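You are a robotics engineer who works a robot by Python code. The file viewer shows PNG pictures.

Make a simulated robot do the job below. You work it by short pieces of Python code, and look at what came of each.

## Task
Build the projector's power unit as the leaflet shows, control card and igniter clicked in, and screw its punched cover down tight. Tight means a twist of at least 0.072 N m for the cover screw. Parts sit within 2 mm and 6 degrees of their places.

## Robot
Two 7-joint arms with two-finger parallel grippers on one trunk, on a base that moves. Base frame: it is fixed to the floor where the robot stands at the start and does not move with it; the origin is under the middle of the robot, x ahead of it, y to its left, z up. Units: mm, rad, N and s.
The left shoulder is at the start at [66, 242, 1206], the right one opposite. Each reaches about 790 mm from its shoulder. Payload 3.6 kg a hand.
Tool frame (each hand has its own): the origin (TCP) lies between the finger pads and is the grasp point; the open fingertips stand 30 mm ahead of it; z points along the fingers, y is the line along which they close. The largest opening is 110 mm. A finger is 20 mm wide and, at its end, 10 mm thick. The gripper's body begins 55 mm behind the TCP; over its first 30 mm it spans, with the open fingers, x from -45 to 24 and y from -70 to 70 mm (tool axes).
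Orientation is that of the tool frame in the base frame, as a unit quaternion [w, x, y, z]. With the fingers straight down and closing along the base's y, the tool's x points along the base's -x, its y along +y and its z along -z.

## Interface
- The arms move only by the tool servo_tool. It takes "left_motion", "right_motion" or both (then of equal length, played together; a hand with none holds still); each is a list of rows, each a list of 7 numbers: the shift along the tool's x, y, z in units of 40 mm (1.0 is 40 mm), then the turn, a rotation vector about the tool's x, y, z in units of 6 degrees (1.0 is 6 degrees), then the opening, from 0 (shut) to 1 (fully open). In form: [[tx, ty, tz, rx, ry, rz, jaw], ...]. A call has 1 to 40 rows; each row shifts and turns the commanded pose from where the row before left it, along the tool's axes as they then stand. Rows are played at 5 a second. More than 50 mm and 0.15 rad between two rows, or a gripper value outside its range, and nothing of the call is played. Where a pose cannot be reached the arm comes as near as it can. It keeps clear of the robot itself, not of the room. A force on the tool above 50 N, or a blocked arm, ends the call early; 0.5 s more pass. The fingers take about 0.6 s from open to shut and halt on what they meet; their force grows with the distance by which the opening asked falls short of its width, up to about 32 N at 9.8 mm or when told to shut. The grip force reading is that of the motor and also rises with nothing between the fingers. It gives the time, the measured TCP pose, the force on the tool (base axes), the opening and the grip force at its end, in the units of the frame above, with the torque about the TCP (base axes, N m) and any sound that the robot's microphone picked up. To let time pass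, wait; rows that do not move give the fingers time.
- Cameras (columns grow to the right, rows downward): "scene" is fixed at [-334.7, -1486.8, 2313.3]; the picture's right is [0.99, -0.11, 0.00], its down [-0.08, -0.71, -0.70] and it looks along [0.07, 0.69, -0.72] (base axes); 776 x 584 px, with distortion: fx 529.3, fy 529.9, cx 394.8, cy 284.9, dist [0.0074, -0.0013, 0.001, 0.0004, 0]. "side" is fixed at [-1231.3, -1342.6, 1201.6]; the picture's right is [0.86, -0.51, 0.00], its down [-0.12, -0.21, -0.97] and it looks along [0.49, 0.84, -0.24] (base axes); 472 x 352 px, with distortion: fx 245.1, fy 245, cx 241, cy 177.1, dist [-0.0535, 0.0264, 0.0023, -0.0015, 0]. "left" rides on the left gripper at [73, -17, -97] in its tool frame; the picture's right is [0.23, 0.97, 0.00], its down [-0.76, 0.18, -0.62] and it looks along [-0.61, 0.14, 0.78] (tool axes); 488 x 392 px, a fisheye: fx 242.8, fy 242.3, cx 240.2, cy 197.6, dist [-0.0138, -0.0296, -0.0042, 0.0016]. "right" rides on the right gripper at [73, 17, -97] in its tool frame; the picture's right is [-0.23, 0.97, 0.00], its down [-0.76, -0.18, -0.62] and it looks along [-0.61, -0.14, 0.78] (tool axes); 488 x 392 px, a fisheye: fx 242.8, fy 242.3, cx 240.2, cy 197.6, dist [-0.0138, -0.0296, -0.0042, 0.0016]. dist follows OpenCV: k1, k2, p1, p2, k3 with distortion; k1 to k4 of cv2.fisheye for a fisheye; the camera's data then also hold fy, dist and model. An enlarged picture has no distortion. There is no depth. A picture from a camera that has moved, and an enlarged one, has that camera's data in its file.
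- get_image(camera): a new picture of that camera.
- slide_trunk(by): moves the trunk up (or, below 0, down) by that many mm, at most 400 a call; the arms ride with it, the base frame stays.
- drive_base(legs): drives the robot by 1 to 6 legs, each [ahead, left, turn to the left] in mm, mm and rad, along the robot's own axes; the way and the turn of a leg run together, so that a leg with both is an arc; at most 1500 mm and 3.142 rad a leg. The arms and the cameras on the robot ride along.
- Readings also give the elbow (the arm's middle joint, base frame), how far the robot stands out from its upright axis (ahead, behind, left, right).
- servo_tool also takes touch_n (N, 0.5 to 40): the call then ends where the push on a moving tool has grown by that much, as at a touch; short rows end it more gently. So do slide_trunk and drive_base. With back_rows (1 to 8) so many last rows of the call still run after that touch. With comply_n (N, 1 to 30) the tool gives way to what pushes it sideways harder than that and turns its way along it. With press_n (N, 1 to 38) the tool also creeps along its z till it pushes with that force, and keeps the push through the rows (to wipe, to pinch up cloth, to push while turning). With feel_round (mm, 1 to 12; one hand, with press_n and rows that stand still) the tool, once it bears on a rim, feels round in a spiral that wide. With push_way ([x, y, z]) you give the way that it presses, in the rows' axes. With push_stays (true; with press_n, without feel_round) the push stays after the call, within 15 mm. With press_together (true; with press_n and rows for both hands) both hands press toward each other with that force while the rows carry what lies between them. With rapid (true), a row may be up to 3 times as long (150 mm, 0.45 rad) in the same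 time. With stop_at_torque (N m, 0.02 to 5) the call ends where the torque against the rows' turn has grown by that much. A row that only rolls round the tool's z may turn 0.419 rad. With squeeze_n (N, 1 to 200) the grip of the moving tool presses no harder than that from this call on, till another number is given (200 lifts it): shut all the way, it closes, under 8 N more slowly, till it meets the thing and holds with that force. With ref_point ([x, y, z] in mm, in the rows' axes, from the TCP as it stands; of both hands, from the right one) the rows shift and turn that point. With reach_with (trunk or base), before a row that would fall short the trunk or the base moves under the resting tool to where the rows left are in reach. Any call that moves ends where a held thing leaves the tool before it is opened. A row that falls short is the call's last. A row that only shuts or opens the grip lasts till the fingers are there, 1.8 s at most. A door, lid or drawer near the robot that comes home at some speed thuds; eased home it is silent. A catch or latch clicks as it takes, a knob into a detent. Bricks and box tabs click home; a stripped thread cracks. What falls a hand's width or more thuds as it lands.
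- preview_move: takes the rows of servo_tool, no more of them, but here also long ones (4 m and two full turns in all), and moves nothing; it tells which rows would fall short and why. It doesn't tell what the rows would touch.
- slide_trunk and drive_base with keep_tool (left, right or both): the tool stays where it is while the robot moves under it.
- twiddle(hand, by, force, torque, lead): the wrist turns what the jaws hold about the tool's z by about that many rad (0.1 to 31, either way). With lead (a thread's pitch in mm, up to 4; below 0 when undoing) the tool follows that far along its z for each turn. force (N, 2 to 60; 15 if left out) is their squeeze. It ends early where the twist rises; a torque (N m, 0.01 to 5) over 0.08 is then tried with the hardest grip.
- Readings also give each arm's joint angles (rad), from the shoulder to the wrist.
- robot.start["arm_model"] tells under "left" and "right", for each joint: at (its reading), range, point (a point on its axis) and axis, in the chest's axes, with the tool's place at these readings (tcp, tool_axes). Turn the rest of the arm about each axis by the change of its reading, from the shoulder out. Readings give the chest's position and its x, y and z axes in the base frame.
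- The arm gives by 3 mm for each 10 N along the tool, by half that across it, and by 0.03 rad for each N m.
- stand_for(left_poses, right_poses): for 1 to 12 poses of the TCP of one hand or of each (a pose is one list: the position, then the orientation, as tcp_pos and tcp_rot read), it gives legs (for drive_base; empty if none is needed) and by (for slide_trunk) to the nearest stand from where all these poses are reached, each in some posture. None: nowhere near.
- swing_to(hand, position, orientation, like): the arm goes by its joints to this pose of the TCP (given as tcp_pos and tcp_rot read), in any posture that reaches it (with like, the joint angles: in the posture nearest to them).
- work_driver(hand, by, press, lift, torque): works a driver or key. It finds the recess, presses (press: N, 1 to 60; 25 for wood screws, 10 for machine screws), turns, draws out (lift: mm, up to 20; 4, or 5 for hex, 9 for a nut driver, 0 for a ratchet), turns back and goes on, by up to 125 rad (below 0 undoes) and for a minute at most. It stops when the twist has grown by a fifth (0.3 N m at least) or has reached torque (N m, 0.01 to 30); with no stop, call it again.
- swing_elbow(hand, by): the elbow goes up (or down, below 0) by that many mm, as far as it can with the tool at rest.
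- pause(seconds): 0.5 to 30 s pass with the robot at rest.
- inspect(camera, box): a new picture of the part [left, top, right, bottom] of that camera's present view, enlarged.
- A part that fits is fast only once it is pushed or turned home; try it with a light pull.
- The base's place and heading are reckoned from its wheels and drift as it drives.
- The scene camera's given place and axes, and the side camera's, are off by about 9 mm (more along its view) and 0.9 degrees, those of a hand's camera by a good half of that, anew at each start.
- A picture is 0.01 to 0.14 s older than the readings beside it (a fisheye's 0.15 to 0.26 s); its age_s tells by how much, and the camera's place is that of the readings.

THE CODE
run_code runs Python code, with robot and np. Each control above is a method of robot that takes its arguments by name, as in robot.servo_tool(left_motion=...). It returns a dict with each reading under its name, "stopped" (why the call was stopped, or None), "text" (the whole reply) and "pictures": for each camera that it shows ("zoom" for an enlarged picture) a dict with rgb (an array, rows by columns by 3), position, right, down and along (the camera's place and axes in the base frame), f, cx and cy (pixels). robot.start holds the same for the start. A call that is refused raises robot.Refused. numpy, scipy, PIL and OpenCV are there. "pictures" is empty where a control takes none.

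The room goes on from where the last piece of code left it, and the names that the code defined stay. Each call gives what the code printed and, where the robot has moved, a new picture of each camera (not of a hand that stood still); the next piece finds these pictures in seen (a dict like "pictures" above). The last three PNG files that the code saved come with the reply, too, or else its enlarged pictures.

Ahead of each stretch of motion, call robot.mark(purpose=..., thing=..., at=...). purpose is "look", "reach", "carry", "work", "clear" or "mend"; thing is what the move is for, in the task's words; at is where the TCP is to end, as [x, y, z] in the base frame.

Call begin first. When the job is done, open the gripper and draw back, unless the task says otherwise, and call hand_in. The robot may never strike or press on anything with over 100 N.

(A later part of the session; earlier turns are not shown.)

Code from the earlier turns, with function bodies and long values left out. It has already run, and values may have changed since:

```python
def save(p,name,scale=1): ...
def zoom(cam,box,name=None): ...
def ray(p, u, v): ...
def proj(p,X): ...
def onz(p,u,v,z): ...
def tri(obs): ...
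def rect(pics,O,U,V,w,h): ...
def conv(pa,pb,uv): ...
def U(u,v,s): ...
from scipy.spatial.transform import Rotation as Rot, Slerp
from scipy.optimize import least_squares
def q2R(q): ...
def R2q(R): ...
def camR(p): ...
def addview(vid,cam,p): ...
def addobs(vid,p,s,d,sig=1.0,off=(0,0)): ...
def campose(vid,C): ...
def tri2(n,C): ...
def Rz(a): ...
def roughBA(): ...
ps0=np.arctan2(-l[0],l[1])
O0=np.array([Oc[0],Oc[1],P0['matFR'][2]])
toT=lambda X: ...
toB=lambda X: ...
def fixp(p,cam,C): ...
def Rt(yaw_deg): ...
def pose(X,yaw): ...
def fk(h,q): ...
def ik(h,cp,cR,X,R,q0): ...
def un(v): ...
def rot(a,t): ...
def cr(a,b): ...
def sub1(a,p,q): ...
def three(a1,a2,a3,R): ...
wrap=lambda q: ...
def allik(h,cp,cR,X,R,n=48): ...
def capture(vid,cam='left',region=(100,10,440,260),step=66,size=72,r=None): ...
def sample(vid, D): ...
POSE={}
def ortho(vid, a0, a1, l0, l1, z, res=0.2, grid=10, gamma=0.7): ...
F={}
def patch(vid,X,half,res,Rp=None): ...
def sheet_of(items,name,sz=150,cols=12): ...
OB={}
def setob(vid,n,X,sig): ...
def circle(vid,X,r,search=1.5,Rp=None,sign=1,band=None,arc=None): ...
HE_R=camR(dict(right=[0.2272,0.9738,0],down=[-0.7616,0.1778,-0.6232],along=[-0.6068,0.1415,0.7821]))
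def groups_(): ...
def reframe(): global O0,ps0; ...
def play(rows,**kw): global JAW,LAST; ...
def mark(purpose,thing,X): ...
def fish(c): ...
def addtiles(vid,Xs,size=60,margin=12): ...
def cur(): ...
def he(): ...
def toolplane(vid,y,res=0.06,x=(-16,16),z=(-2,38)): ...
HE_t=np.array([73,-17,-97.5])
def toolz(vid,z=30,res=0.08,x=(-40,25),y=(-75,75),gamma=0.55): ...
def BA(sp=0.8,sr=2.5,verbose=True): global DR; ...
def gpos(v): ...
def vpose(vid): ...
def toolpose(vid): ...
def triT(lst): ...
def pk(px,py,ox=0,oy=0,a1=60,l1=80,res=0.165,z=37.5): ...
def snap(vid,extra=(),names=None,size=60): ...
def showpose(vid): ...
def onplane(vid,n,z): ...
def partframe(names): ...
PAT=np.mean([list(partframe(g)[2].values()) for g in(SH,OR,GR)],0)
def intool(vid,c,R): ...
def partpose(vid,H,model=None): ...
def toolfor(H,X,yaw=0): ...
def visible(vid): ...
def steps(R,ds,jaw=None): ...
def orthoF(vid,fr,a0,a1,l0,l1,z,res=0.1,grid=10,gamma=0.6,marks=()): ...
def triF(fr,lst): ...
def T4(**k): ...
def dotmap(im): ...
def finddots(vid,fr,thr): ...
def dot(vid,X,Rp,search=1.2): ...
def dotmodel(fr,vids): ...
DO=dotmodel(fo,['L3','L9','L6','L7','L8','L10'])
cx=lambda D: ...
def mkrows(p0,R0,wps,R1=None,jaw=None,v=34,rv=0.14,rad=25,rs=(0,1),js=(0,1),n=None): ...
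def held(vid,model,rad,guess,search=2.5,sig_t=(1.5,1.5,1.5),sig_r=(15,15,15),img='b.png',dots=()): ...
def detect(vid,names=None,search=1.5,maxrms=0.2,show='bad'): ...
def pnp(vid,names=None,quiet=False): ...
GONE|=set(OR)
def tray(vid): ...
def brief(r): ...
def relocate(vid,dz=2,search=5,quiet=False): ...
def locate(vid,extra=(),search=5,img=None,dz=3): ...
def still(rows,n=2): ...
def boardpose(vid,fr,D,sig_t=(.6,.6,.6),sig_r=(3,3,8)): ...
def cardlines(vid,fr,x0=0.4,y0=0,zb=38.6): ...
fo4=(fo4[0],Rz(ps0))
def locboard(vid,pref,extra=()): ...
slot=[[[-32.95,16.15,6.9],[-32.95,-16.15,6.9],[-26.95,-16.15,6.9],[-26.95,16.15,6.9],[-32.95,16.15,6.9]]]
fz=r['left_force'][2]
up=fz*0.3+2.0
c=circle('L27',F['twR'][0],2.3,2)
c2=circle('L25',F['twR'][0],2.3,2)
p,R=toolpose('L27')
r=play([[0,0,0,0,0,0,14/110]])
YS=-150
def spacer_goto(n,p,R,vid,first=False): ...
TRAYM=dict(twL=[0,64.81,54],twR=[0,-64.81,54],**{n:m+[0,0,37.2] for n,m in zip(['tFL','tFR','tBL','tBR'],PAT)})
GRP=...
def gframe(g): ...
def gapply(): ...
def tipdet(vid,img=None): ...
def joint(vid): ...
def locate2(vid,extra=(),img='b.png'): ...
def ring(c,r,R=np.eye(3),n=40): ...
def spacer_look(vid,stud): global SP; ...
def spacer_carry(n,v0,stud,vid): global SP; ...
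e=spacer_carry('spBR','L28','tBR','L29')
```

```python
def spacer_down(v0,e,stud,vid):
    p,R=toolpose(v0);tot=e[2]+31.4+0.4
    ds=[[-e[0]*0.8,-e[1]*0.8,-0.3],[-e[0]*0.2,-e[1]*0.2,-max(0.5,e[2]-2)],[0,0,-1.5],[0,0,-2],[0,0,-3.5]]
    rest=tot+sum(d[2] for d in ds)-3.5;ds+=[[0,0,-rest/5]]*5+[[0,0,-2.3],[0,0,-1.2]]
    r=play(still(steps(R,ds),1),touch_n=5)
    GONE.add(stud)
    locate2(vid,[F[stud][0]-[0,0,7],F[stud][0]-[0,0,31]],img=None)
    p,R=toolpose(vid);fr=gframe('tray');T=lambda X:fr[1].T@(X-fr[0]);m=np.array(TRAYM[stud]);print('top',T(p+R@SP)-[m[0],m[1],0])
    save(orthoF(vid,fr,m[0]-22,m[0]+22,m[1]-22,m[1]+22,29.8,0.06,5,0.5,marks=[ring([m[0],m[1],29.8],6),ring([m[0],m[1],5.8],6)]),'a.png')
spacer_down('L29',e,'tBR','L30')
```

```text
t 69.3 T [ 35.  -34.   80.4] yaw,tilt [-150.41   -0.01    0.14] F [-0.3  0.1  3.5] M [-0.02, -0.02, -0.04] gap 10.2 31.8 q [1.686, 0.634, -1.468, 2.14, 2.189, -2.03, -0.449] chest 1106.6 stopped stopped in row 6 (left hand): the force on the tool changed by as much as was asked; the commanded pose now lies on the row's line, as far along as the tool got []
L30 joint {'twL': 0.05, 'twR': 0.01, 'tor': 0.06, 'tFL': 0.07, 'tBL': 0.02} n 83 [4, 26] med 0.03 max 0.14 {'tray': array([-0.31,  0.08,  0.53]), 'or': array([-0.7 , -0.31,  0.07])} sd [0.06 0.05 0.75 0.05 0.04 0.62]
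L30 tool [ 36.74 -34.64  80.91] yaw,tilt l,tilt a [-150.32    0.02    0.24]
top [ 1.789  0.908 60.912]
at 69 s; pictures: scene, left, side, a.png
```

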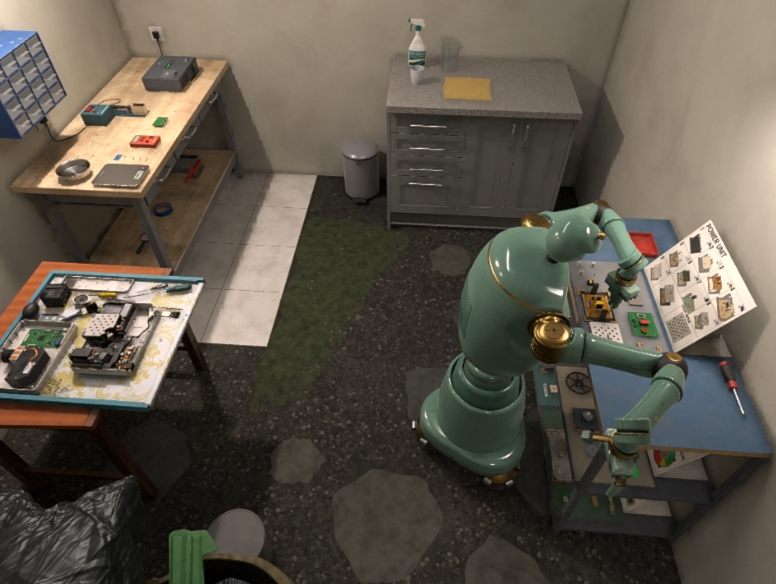

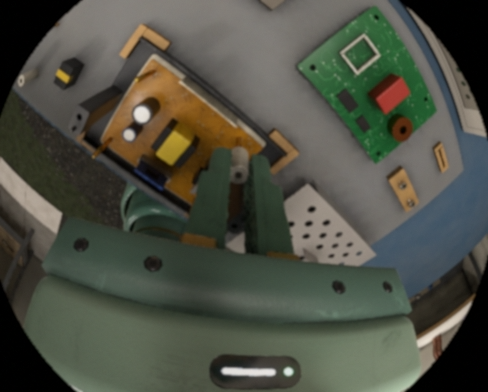

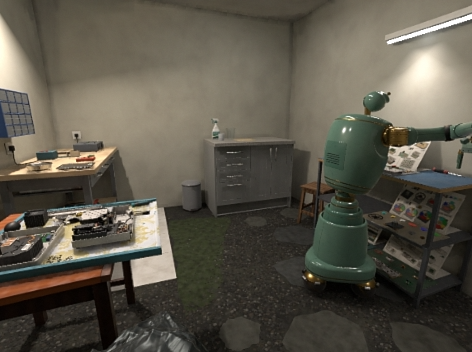

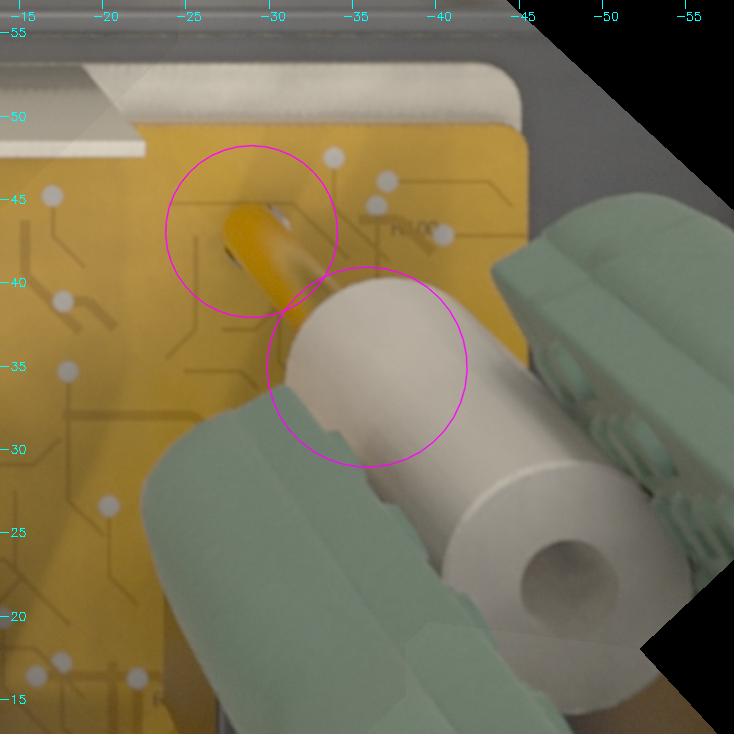

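```python
GONE.discard('tBR')
e=spacer_look('L30','tBR')
p,R=toolpose('L30')
r=play(still(steps(R,[[-0.7,-0.4,0.3],[-0.5,-0.3,0],[0,0,-0.8]])))
locate2('L31',[F['tBR'][0]+[0,0,24],F['tBR'][0]],img=None)
e=spacer_look('L31','tBR')
```

```text
Traceback (most recent call last):
  File "code56", line 2, in <module>
    e=spacer_look('L30','tBR')
  File "code54", line 48, in spacer_look
    SP=R.T@(c['X']-p);print('spacer top in tool',SP,'r',round(c['r'],2),round(c['rms'],2))
            ~^^^^^
TypeError: 'NoneType' object is not subscriptable
at 69 s; pictures: none, as the robot has not moved
```

```python
p,R=toolpose('L30')
r=play(still(steps(R,[[-0.7,-0.4,0.3],[-0.5,-0.3,0],[0,0,-0.8]])))
locate2('L31',[F['tBR'][0]+[0,0,24],F['tBR'][0]],img=None)
e=spacer_look('L31','tBR')
```

```text
t 70.3 T [ 33.3 -35.3  79.4] yaw,tilt [-150.27    0.05    0.28] F [0.6 0.3 1. ] M [-0.01, 0.01, -0.02] gap 10.2 32.2 q [1.686, 0.634, -1.47, 2.147, 2.187, -2.028, -0.442] chest 1106.6 stopped None []
L31 joint {'twL': 0.05, 'twR': 0.01, 'tor': 0.02, 'tFL': 0.05, 'tBL': 0.03} n 80 [4, 24] med 0.03 max 0.16 {'tray': array([-0.3 ,  0.08,  0.42]), 'or': array([-0.71, -0.32, -0.08])} sd [0.06 0.05 0.75 0.05 0.04 0.63]
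L31 tool [ 34.76 -35.03  80.37] yaw,tilt l,tilt a [-150.32   -0.03    0.25]
spacer top in tool [-0.404  0.142 20.   ] r 2.31 0.1
bottom - stud tip [-0.15  0.64 -0.83] top [-0.16  0.53 23.17]
at 70 s; pictures: scene, side, a.png
```

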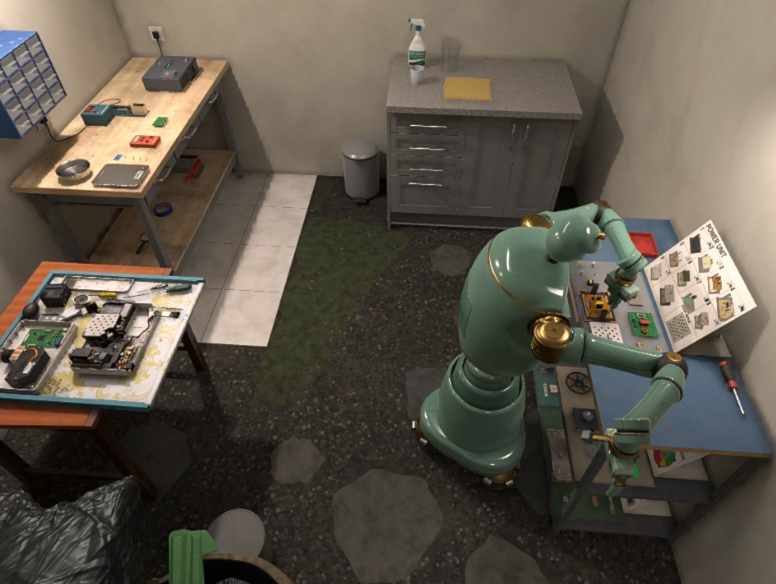

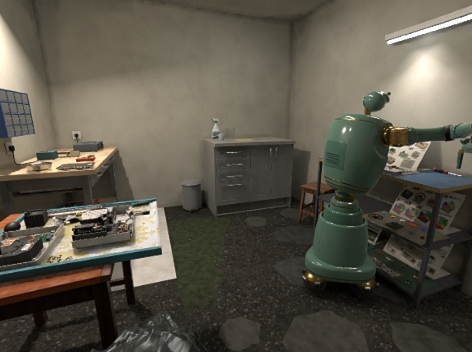

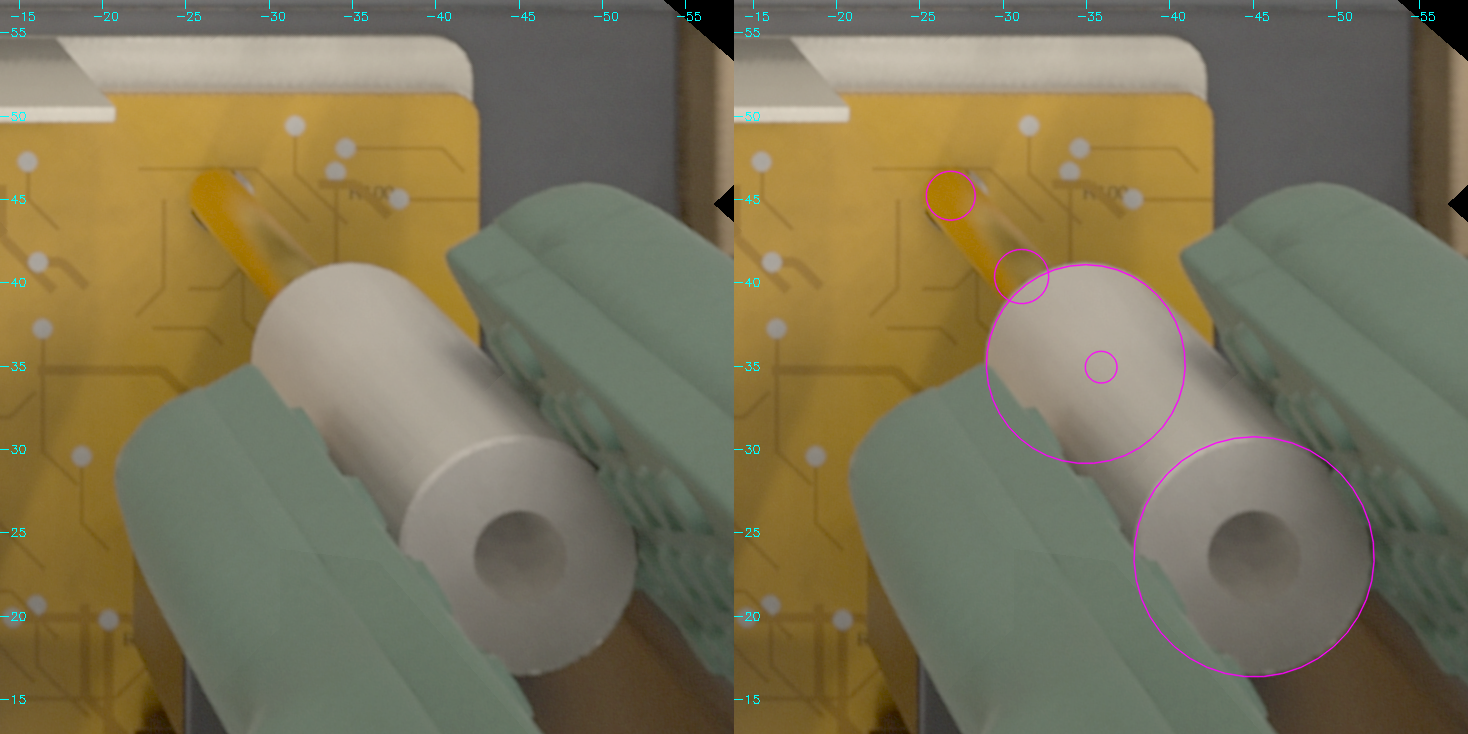

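```python
def spacer_down(v0,e,stud,vid,gain=0.6):
    p,R=toolpose(v0);tot=e[2]+31.4+0.2;e=np.array(e)*[gain,gain,1]
    if e[2]>0: ds=[[-e[0],-e[1],-max(0.4,e[2]-2)],[0,0,-1.2],[0,0,-1.8],[0,0,-3.5]]
    else: ds=[[-e[0],-e[1],-1.5],[0,0,-3.5]]
    rest=tot+sum(d[2] for d in ds)-3.5;ds+=[[0,0,-rest/5]]*5+[[0,0,-2.3],[0,0,-1.2]]
    r=play(still(steps(R,ds),1),touch_n=5)
    p,R=cur()
    locate2(vid,[p+R@SP,p+R@(SP+[0,0,24]),F[stud][0]-[0,0,31]],img=None)
    p,R=toolpose(vid);fr=gframe('tray');T=lambda X:fr[1].T@(X-fr[0]);m=np.array(TRAYM[stud]);top=T(p+R@SP)-[m[0],m[1],0];print('top',top)
    save(orthoF(vid,fr,m[0]-22,m[0]+22,m[1]-22,m[1]+22,29.8,0.06,5,0.5,marks=[ring([m[0],m[1],29.8],6),ring([m[0],m[1],5.8],6)]),'a.png')
    return top
top=spacer_down('L31',e,'tBR','L32')
```

```text
t 72.5 T [ 33.8 -35.2  48.4] yaw,tilt [-150.31   -0.08    0.15] F [ 1.3 -1.8 -0.3] M [-0.07, -0.01, -0.04] gap 10.2 31.8 q [1.602, 0.637, -1.482, 2.14, 2.077, -1.998, -0.471] chest 1106.6 stopped None []
L32 joint {'twL': 0.09, 'tor': 0.04, 'tFL': 0.07, 'tBL': 0.05} n 63 [3, 18] med 0.03 max 0.11 {'tray': array([0.04, 0.22, 2.85]), 'or': array([-0.3 , -0.18,  3.31])} sd [0.14 0.07 1.65 0.08 0.05 0.9 ]
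L32 tool [ 35.09 -34.97  50.18] yaw,tilt l,tilt a [-150.34   -0.12    0.09]
top [-0.229  0.298 30.183]
at 73 s; pictures: scene, left, side, a.png
```

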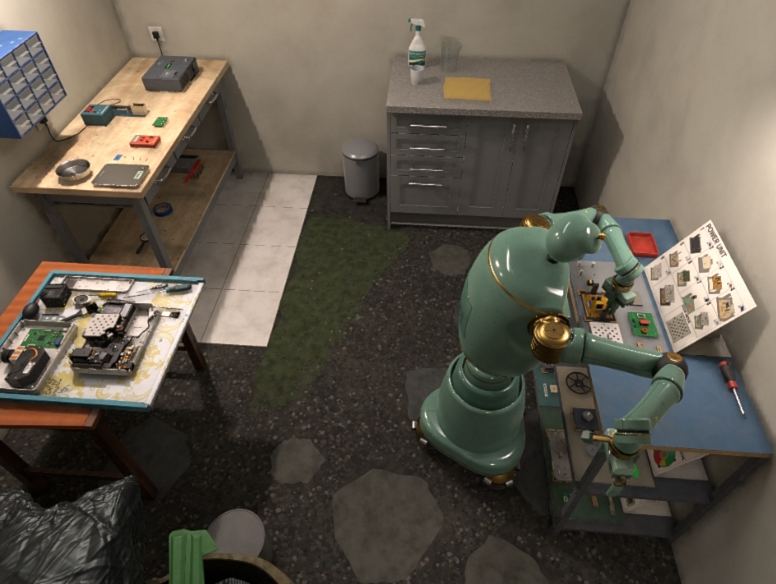

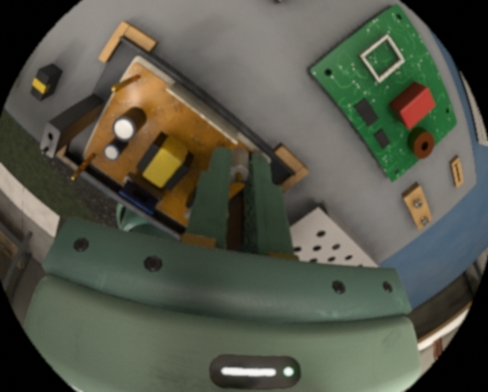

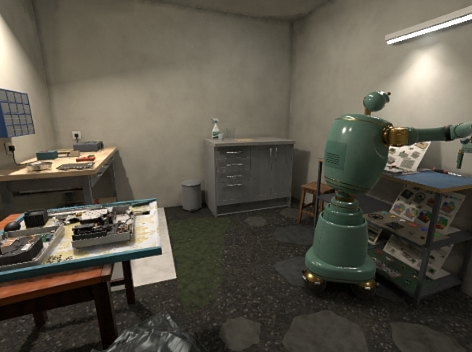

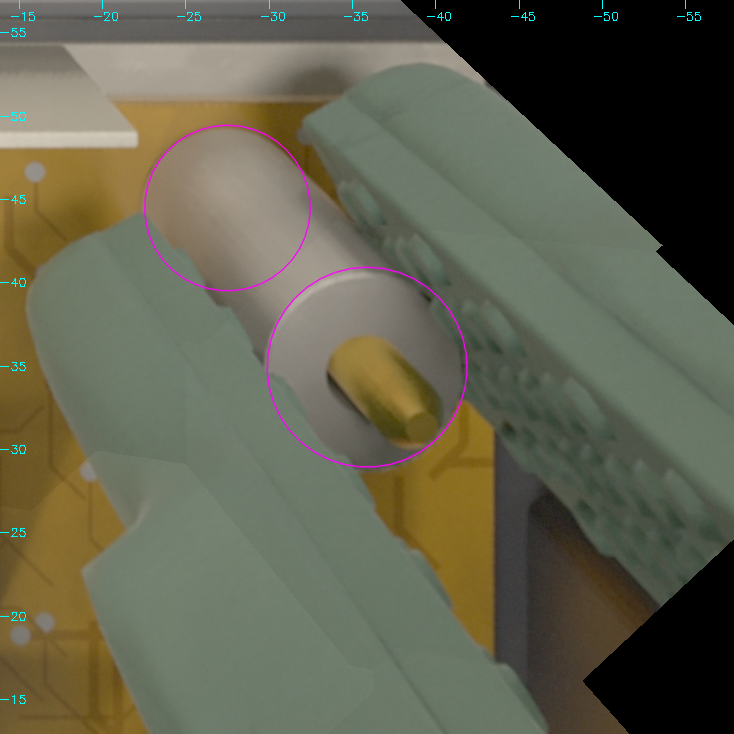

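```python
def spacer_release(v0):
    p,R=toolpose(v0);mark('clear','spacer',np.r_[p[:2],O0[2]+104])
    play([[0,0,0,0,0,0,17.5/110]]);return p,R
p,R=spacer_release('L32')
spacer_goto('spFR',p,R,'L33')
```

```text
t 73.3 T [ 33.6 -35.1  48.1] yaw,tilt [-150.31   -0.04    0.16] F [-1.  -0.1  0. ] M [0.01, 0.05, 0.01] gap 17.5 0.1 q [1.602, 0.635, -1.484, 2.14, 2.077, -1.998, -0.471] chest 1106.6 stopped None []
t 76.2 T [-34.7 165.9  41.4] yaw,tilt [-150.01   -0.07    0.33] F [-0.1  0.3 -0.7] M [0.01, -0.03, 0.0] gap 25.7 0.1 q [1.464, 1.433, -1.407, 2.438, 1.976, -1.812, -1.042] chest 1106.6 stopped None []
L33 {'gFL': 0.07, 'gFR': 0.05, 'twL': 0.06, 'tor': 0.04, 'spFL': 0.02, 'spFR': 0.05, 'spBL': 0.04} n 28 med 0.04 max 0.13 dev [ 1.4 -0.2  2.  -0.7  1.4  0.6] tip sd [0.04 0.04 0.08]
L33 tool [-33.73 166.59  43.61] yaw,tilt l,tilt a [-149.99   -0.1     0.24]
spacer in tool [ 0.542  0.484 19.571]
at 76 s; pictures: scene, left, side, a.png
```

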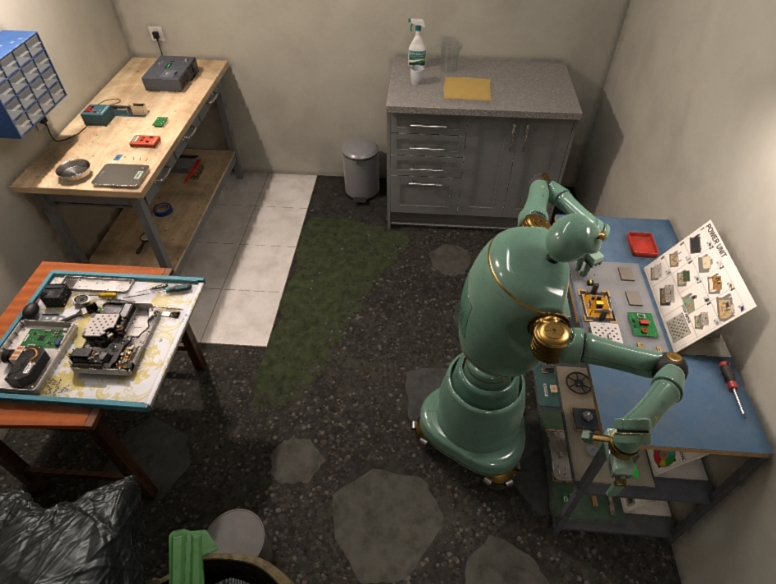

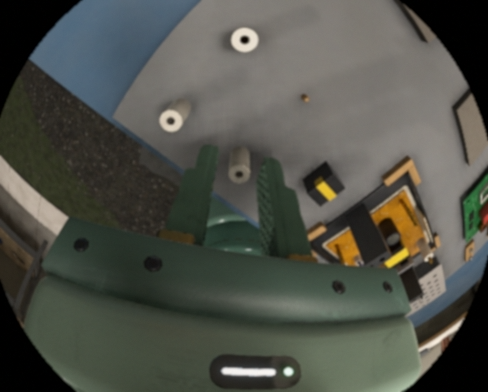

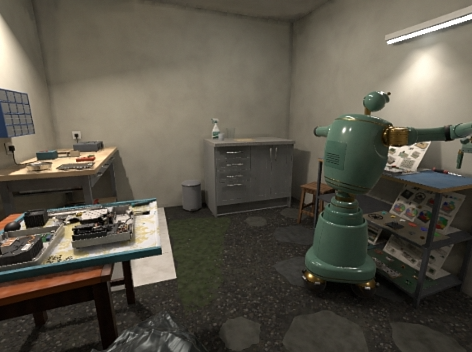

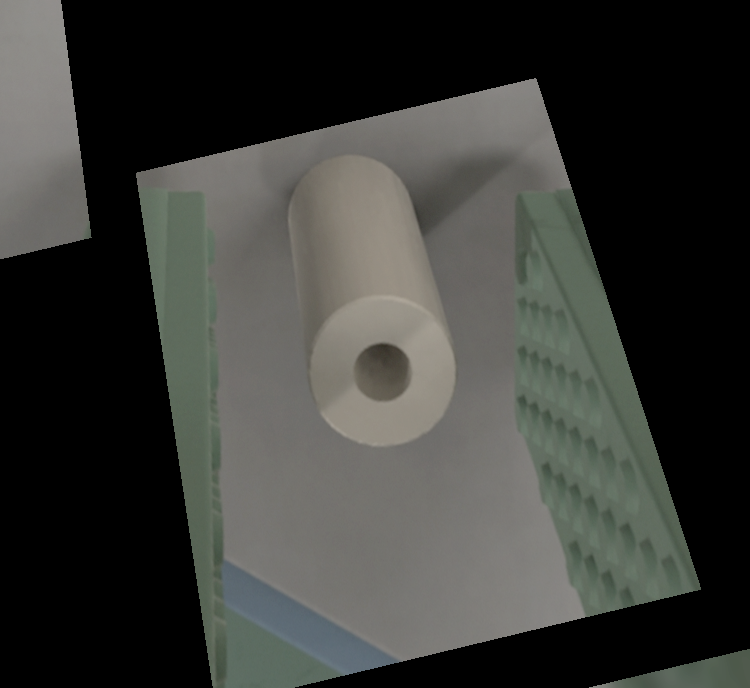

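```python
addtiles('L33',[toB([-6,110,14])],size=56,margin=25)
def spacer_carry(n,v0,stud,vid):
    global SP
    p,R=toolpose(v0);d=R.T@(F[n][0]-p);mv=np.array([0,d[1]*0.7 if abs(d[1])>0.8 else 0,d[2]-20 if abs(d[2]-20)>1.6 else 0])
    rows=([[0,float(mv[1])/40,float(mv[2])/40,0,0,0,0.17]] if mv.any() else [])+[[0,0,0,0,0,0,0]]
    r=play(still(rows,1));p=p+R@mv;SP=np.array([d[0],0.1,d[2]-mv[2]]);GONE.add(n)
    assert 9<r['left_finger_gap']<13
    pe=F[stud][0]+[0,0,4.0]-Rt(YS)@(SP+[0,0,24])
    mark('carry','spacer',pe-[0,0,35.4])
    rows=steps(R,[[0,0,3]])+mkrows(p+[0,0,3],R,[np.r_[p[:2],O0[2]+108],np.r_[pe[:2],O0[2]+108],pe],Rt(YS),rad=(22,16),v=28)
    r=play(still(rows))
    if r['stopped']: return
    locate2(vid,[F[stud][0]+[0,0,28],F[stud][0],F[stud][0]-[0,0,31]])
    return spacer_look(vid,stud)
e=spacer_carry('spFR','L33','tFR','L34')
```

```text
t 77.0 T [-34.9 166.1  41.9] yaw,tilt [-149.95   -0.08    0.3 ] F [-0.3 -0.3  1.6] M [0.02, -0.01, 0.01] gap 10.4 32.7 q [1.464, 1.433, -1.405, 2.44, 1.976, -1.813, -1.042] chest 1106.6 stopped None []
t 80.3 T [-34.5 -46.2  81.8] yaw,tilt [-149.91   -0.1    -0.09] F [-0.4 -0.8  0.6] M [-0.01, -0.03, 0.0] gap 10.4 31.9 q [1.712, 0.606, -1.501, 2.375, 2.196, -2.005, -0.188] chest 1106.6 stopped None []
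L34 joint {'twL': 0.0, 'twR': 0.02, 'tor': 0.04, 'tBR': 0.04} n 96 [3, 28] med 0.04 max 0.16 {'tray': array([0.03, 0.15, 4.07]), 'or': array([-0.31, -0.25,  3.9 ])} sd [0.06 0.05 0.67 0.04 0.03 0.58]
L34 tool [-34.13 -46.63  83.92] yaw,tilt l,tilt a [-149.91   -0.17   -0.03]
spacer top in tool [-0.453  0.288 19.571] r 2.36 0.04
bottom - stud tip [ 0.44 -0.29  3.15] top [ 0.37 -0.28 27.15]
at 80 s; pictures: scene, left, side, b.png, a.png
```

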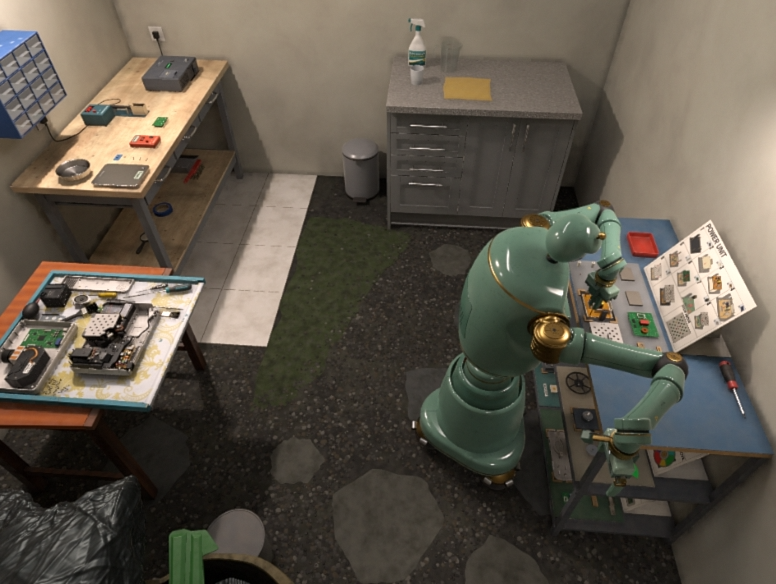

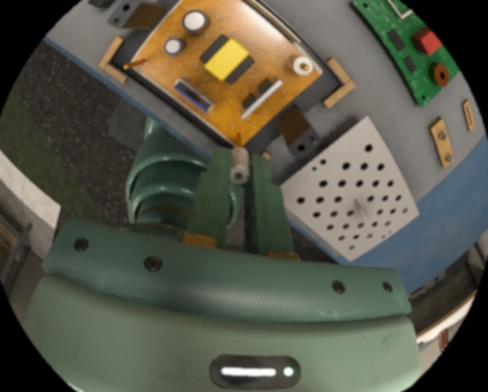

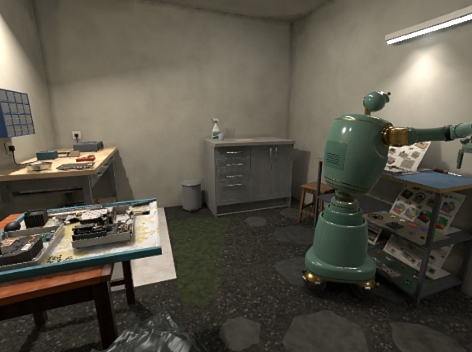

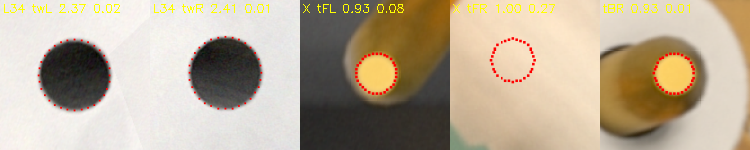

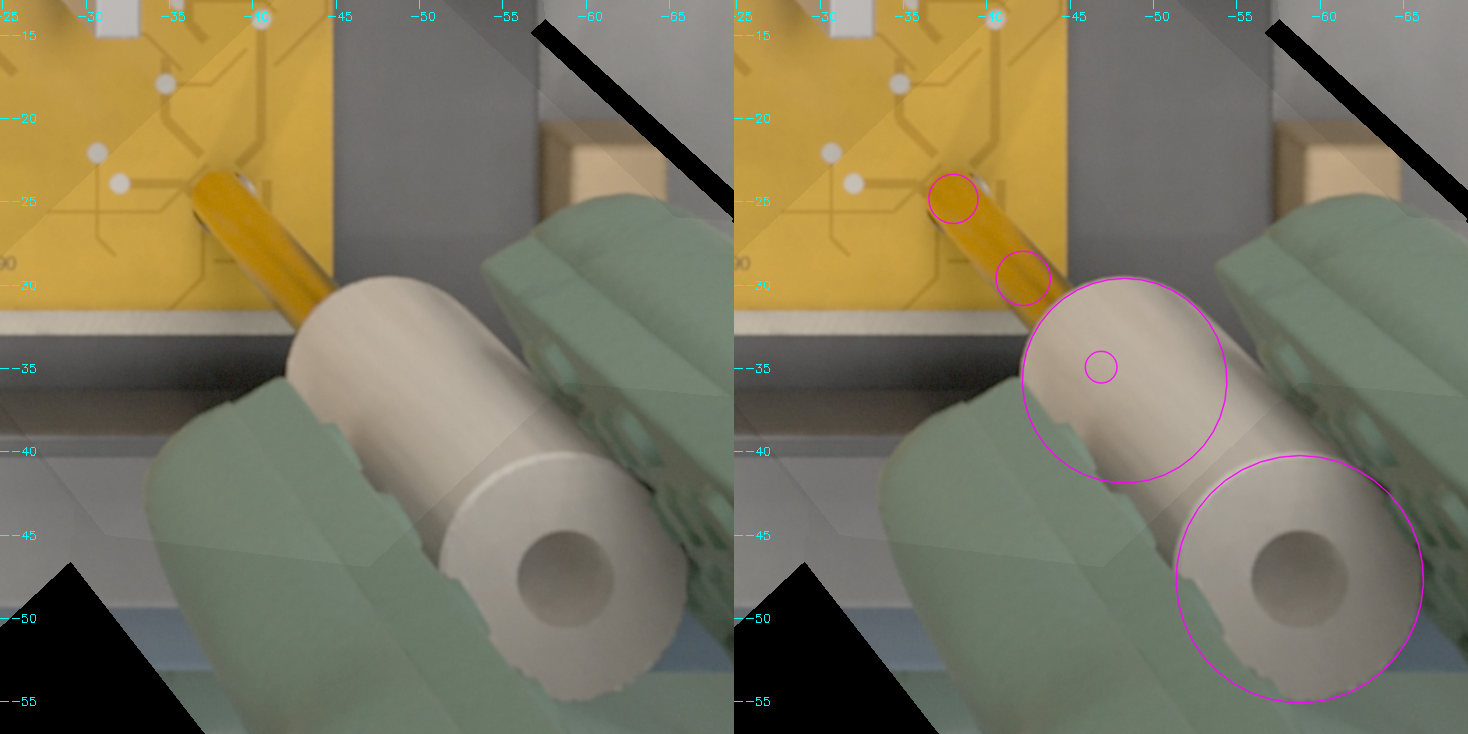

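```python
def still(rows,n=3): return rows+[[0,0,0,0,0,0,rows[-1][6]]]*n
SP=np.array([0.35,0.13,18.3])
top=spacer_down('L34',np.array([1.1,0.05,3.6]),'tFR','L35',gain=0.7)
```

```text
t 83.0 T [-36.  -47.1  47.8] yaw,tilt [-149.87   -0.17   -0.  ] F [-0.1  0.2  1.2] M [0.0, -0.01, -0.01] gap 10.4 32.2 q [1.616, 0.604, -1.539, 2.367, 2.065, -1.991, -0.206] chest 1106.6 stopped None []
L35 joint {'twR': 0.0, 'tor': 0.03, 'tFL': 0.08, 'tBR': 0.08} n 79 [3, 26] med 0.05 max 0.17 {'tray': array([-0.2 , -0.16,  2.4 ]), 'or': array([-0.57, -0.57,  2.42])} sd [0.08 0.06 0.86 0.05 0.04 0.64]
L35 tool [-35.64 -47.46  50.11] yaw,tilt l,tilt a [-149.91   -0.23   -0.02]
top [-0.195 -0.303 31.815]
at 83 s; pictures: scene, left, side, a.png
```

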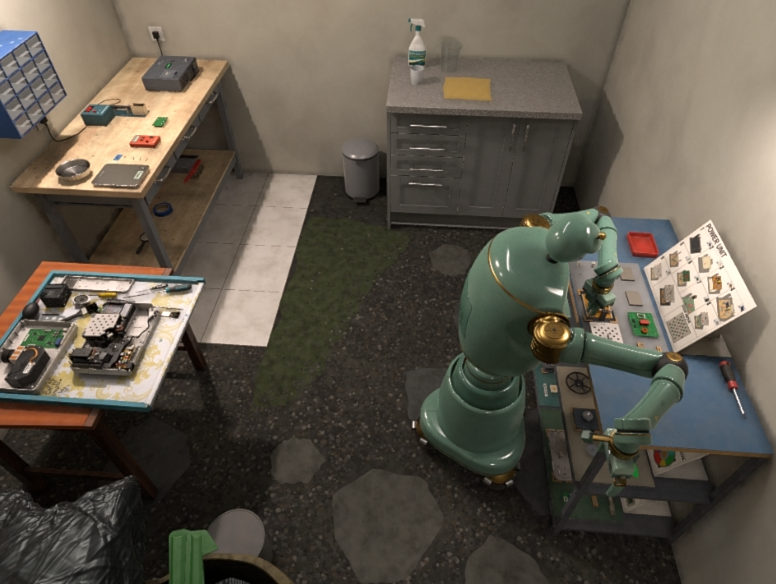

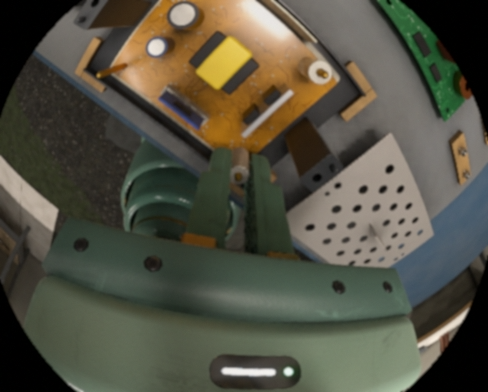

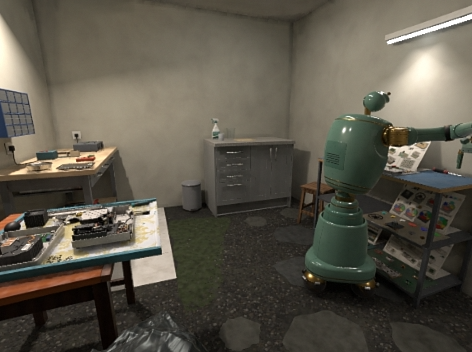

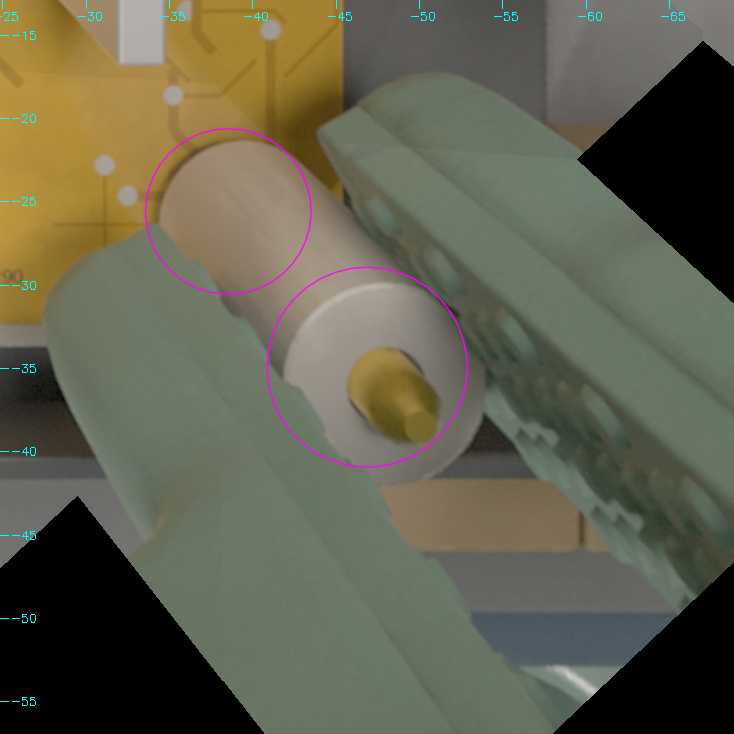

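```python
def spacer_release(v0,top):
    p,R=toolpose(v0);dz=top[2]-29.9
    if dz>0.9: play(steps(R,[[0,0,-dz]]));p=p-[0,0,dz]
    mark('clear','spacer',np.r_[p[:2],O0[2]+104])
    play([[0,0,0,0,0,0,17.5/110]]);return p,R
p,R=spacer_release('L35',top)
spacer_goto('spBL',p,R,'L36')
```

```text
t 83.5 T [-36.1 -47.4  45.9] yaw,tilt [-149.94   -0.17    0.06] F [ 0.8 -0.2  1.4] M [0.03, -0.02, -0.01] gap 10.4 32.6 q [1.611, 0.604, -1.543, 2.367, 2.056, -1.991, -0.204] chest 1106.6 stopped None []
t 84.0 T [-35.8 -46.9  46.8] yaw,tilt [-149.97    0.35    0.05] F [-0.7  0.1 -1.1] M [0.0, 0.0, 0.02] gap 17.3 0.0 q [1.609, 0.604, -1.541, 2.36, 2.063, -1.988, -0.215] chest 1106.6 stopped None []
t 87.5 T [ 20.4 215.   41.1] yaw,tilt [-150.17    0.41    0.07] F [-0.4 -0.1  0.3] M [0.0, -0.01, -0.01] gap 24.6 0.0 q [1.407, 1.407, -1.304, 2.171, 2.03, -1.827, -1.286] chest 1106.9 stopped None []
L36 {'gFL': 0.04, 'tor': 0.07, 'spBL': 0.01} n 6 med 0.04 max 0.07 dev [ 1.3 -1.9  0.6 -1.3  0.6 -1.8] tip sd [0.23 0.2  0.38]
L36 tool [ 22.07 213.83  42.8 ] yaw,tilt l,tilt a [-150.06    0.49    0.05]
spacer in tool [ 0.206 -0.515 18.739]
at 88 s; pictures: scene, left, side, a.png
```

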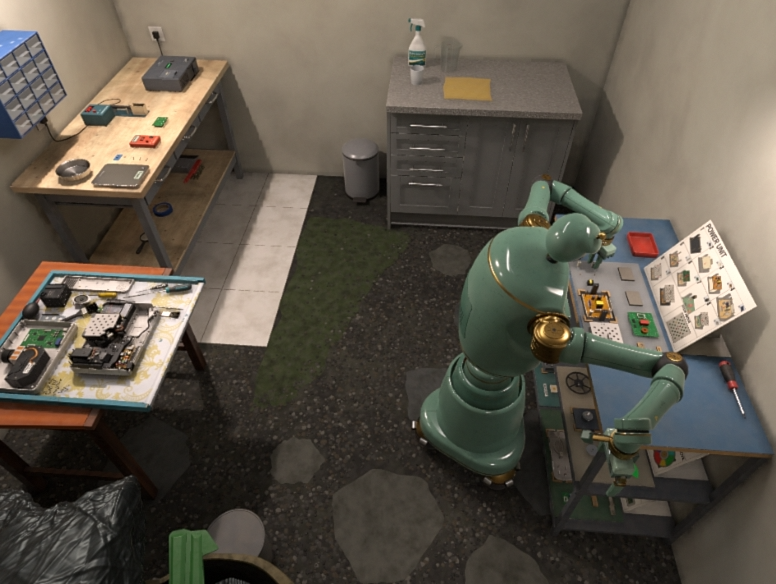

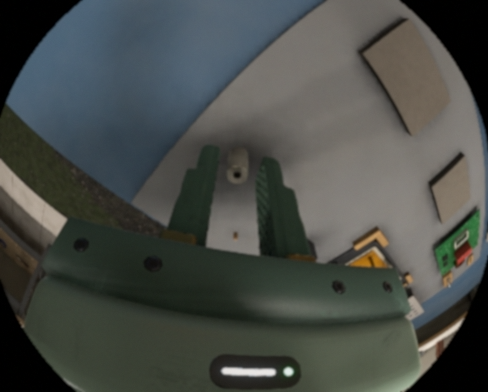

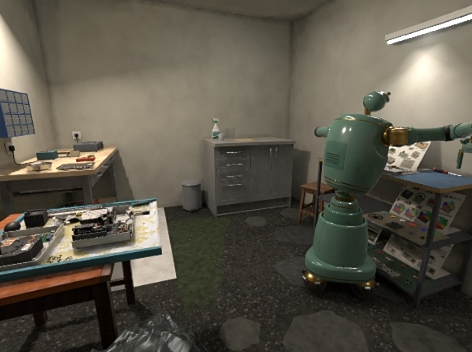

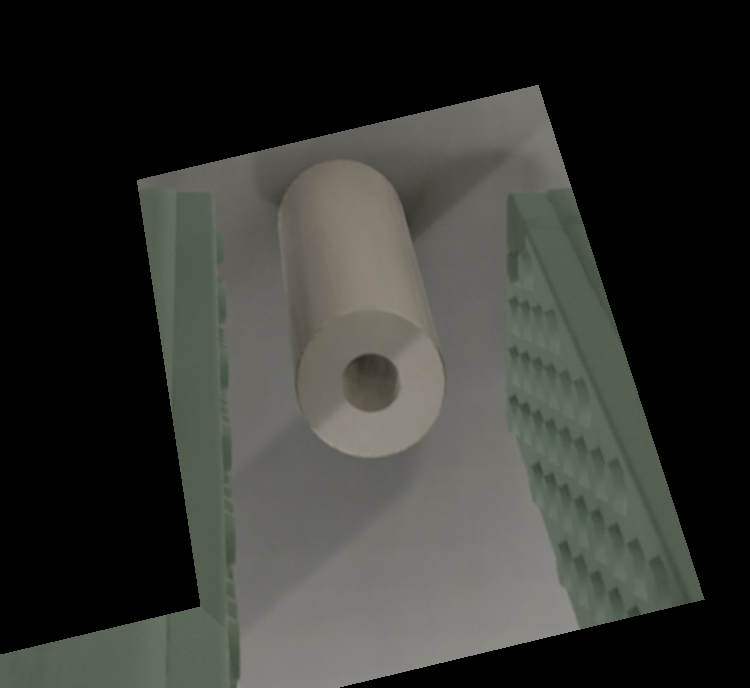

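```python
e=spacer_carry('spBL','L36','tBL','L37')
```

```text
t 88.3 T [ 20.7 215.2  41.6] yaw,tilt [-150.15    0.46    0.11] F [-1.  -0.1 -0.4] M [0.0, 0.07, -0.03] gap 10.3 32.1 q [1.408, 1.405, -1.304, 2.169, 2.033, -1.831, -1.285] chest 1106.9 stopped None []
t 91.4 T [32.1 47.2 82.6] yaw,tilt [-149.95   -0.24   -0.21] F [-0.8  0.3 -0.4] M [0.01, 0.0, -0.01] gap 10.3 32.4 q [1.597, 0.913, -1.353, 2.239, 2.208, -2.079, -0.604] chest 1106.9 stopped None []
L37 joint {'twL': 0.0, 'tor': 0.04} n 51 [1, 8] med 0.03 max 0.13 {'tray': array([-0.23, -0.22,  2.63]), 'or': array([-0.61, -0.58,  2.3 ])} sd [0.19 0.08 2.85 0.06 0.07 1.35]
L37 tool [32.82 47.38 83.22] yaw,tilt l,tilt a [-149.9    -0.27   -0.21]
spacer top in tool [-0.21   0.169 18.739] r 2.07 0.14
bottom - stud tip [-1.64  0.25  3.28] top [-1.75  0.34 27.28]
at 91 s; pictures: scene, left, side, b.png, a.png
```

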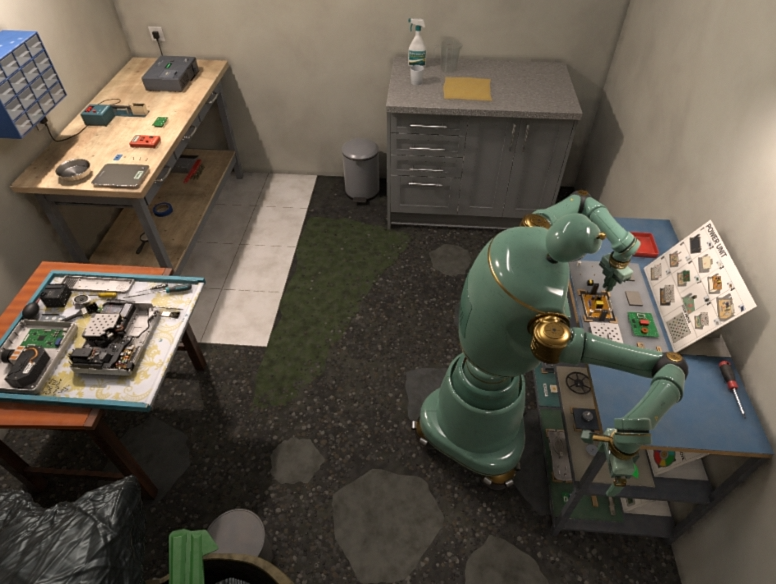

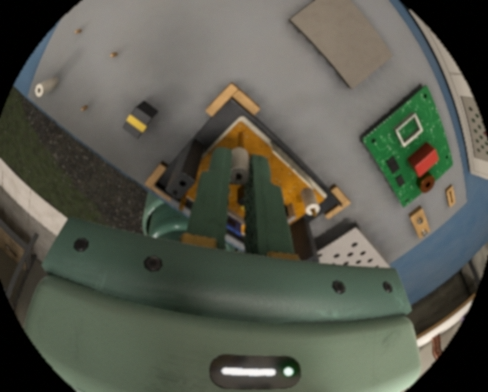

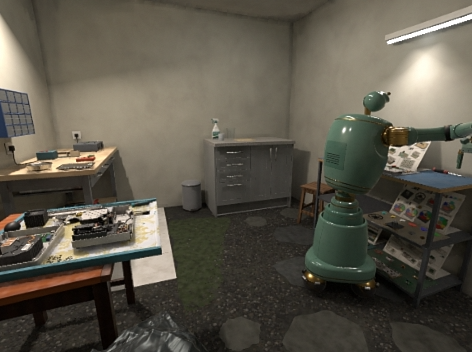

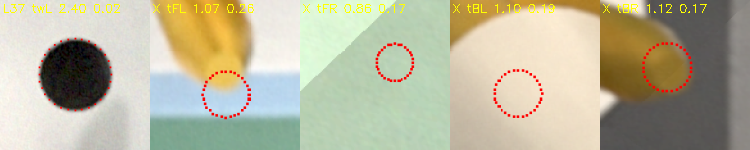

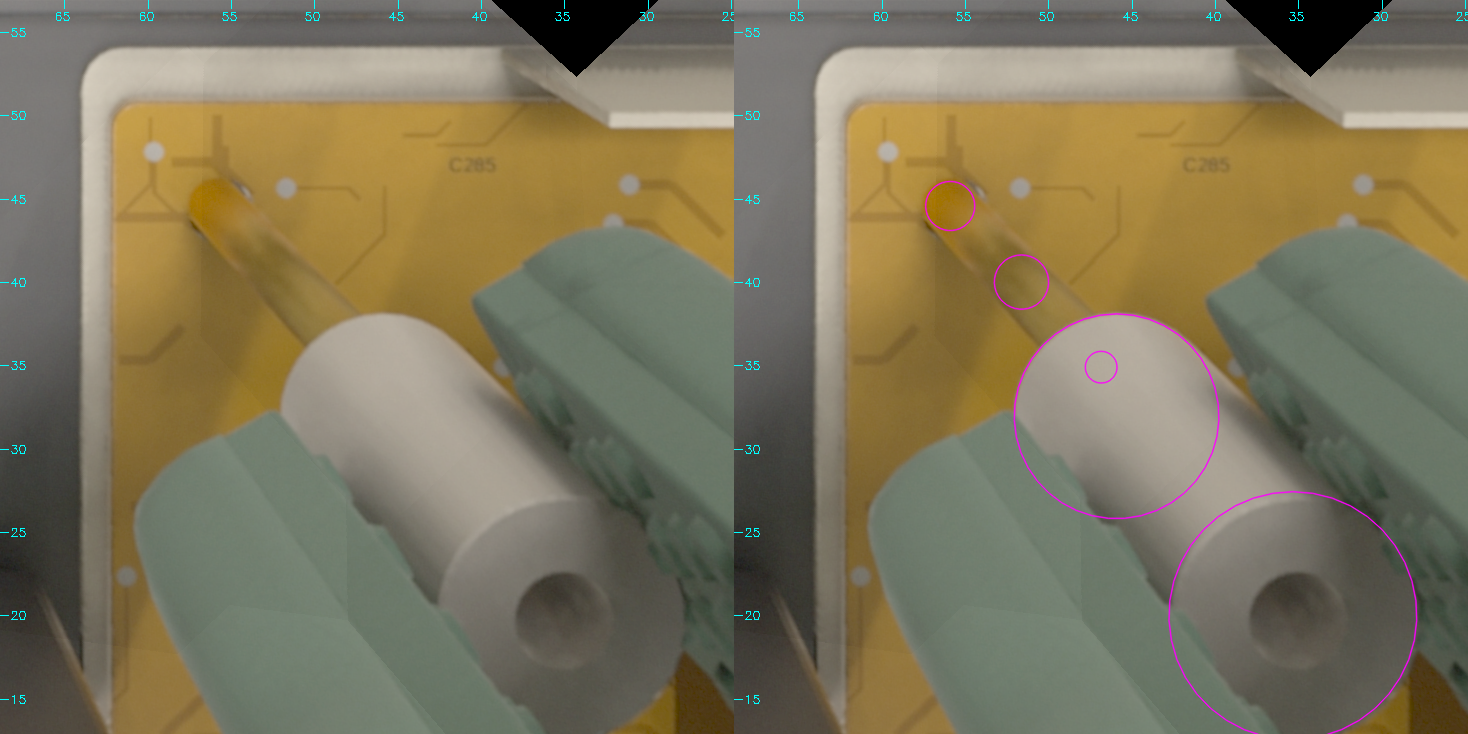

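```python
addtiles('L37',[toB([-6,110,14])],size=56,margin=25)
top=spacer_down('L37',e+[0,0,0.6],'tBL','L38',gain=0.55)
```

```text
t 94.1 T [33.3 48.4 47.4] yaw,tilt [-149.91   -0.32   -0.26] F [-0.5 -0.6  0. ] M [-0.02, 0.04, -0.03] gap 10.3 32.0 q [1.494, 0.908, -1.358, 2.224, 2.077, -2.03, -0.651] chest 1106.9 stopped None []
L38 joint {'twL': 0.02, 'tor': 0.04} n 39 [1, 4] med 0.03 max 0.11 {'tray': array([ 0.11, -0.02,  0.04]), 'or': array([-0.23, -0.44,  3.23])} sd [0.26 0.1  3.75 0.1  0.14 3.06]
L38 tool [34.96 46.99 50.06] yaw,tilt l,tilt a [-149.88   -0.29   -0.19]
top [-0.069 -0.158 31.32 ]
at 94 s; pictures: scene, left, side, a.png
```

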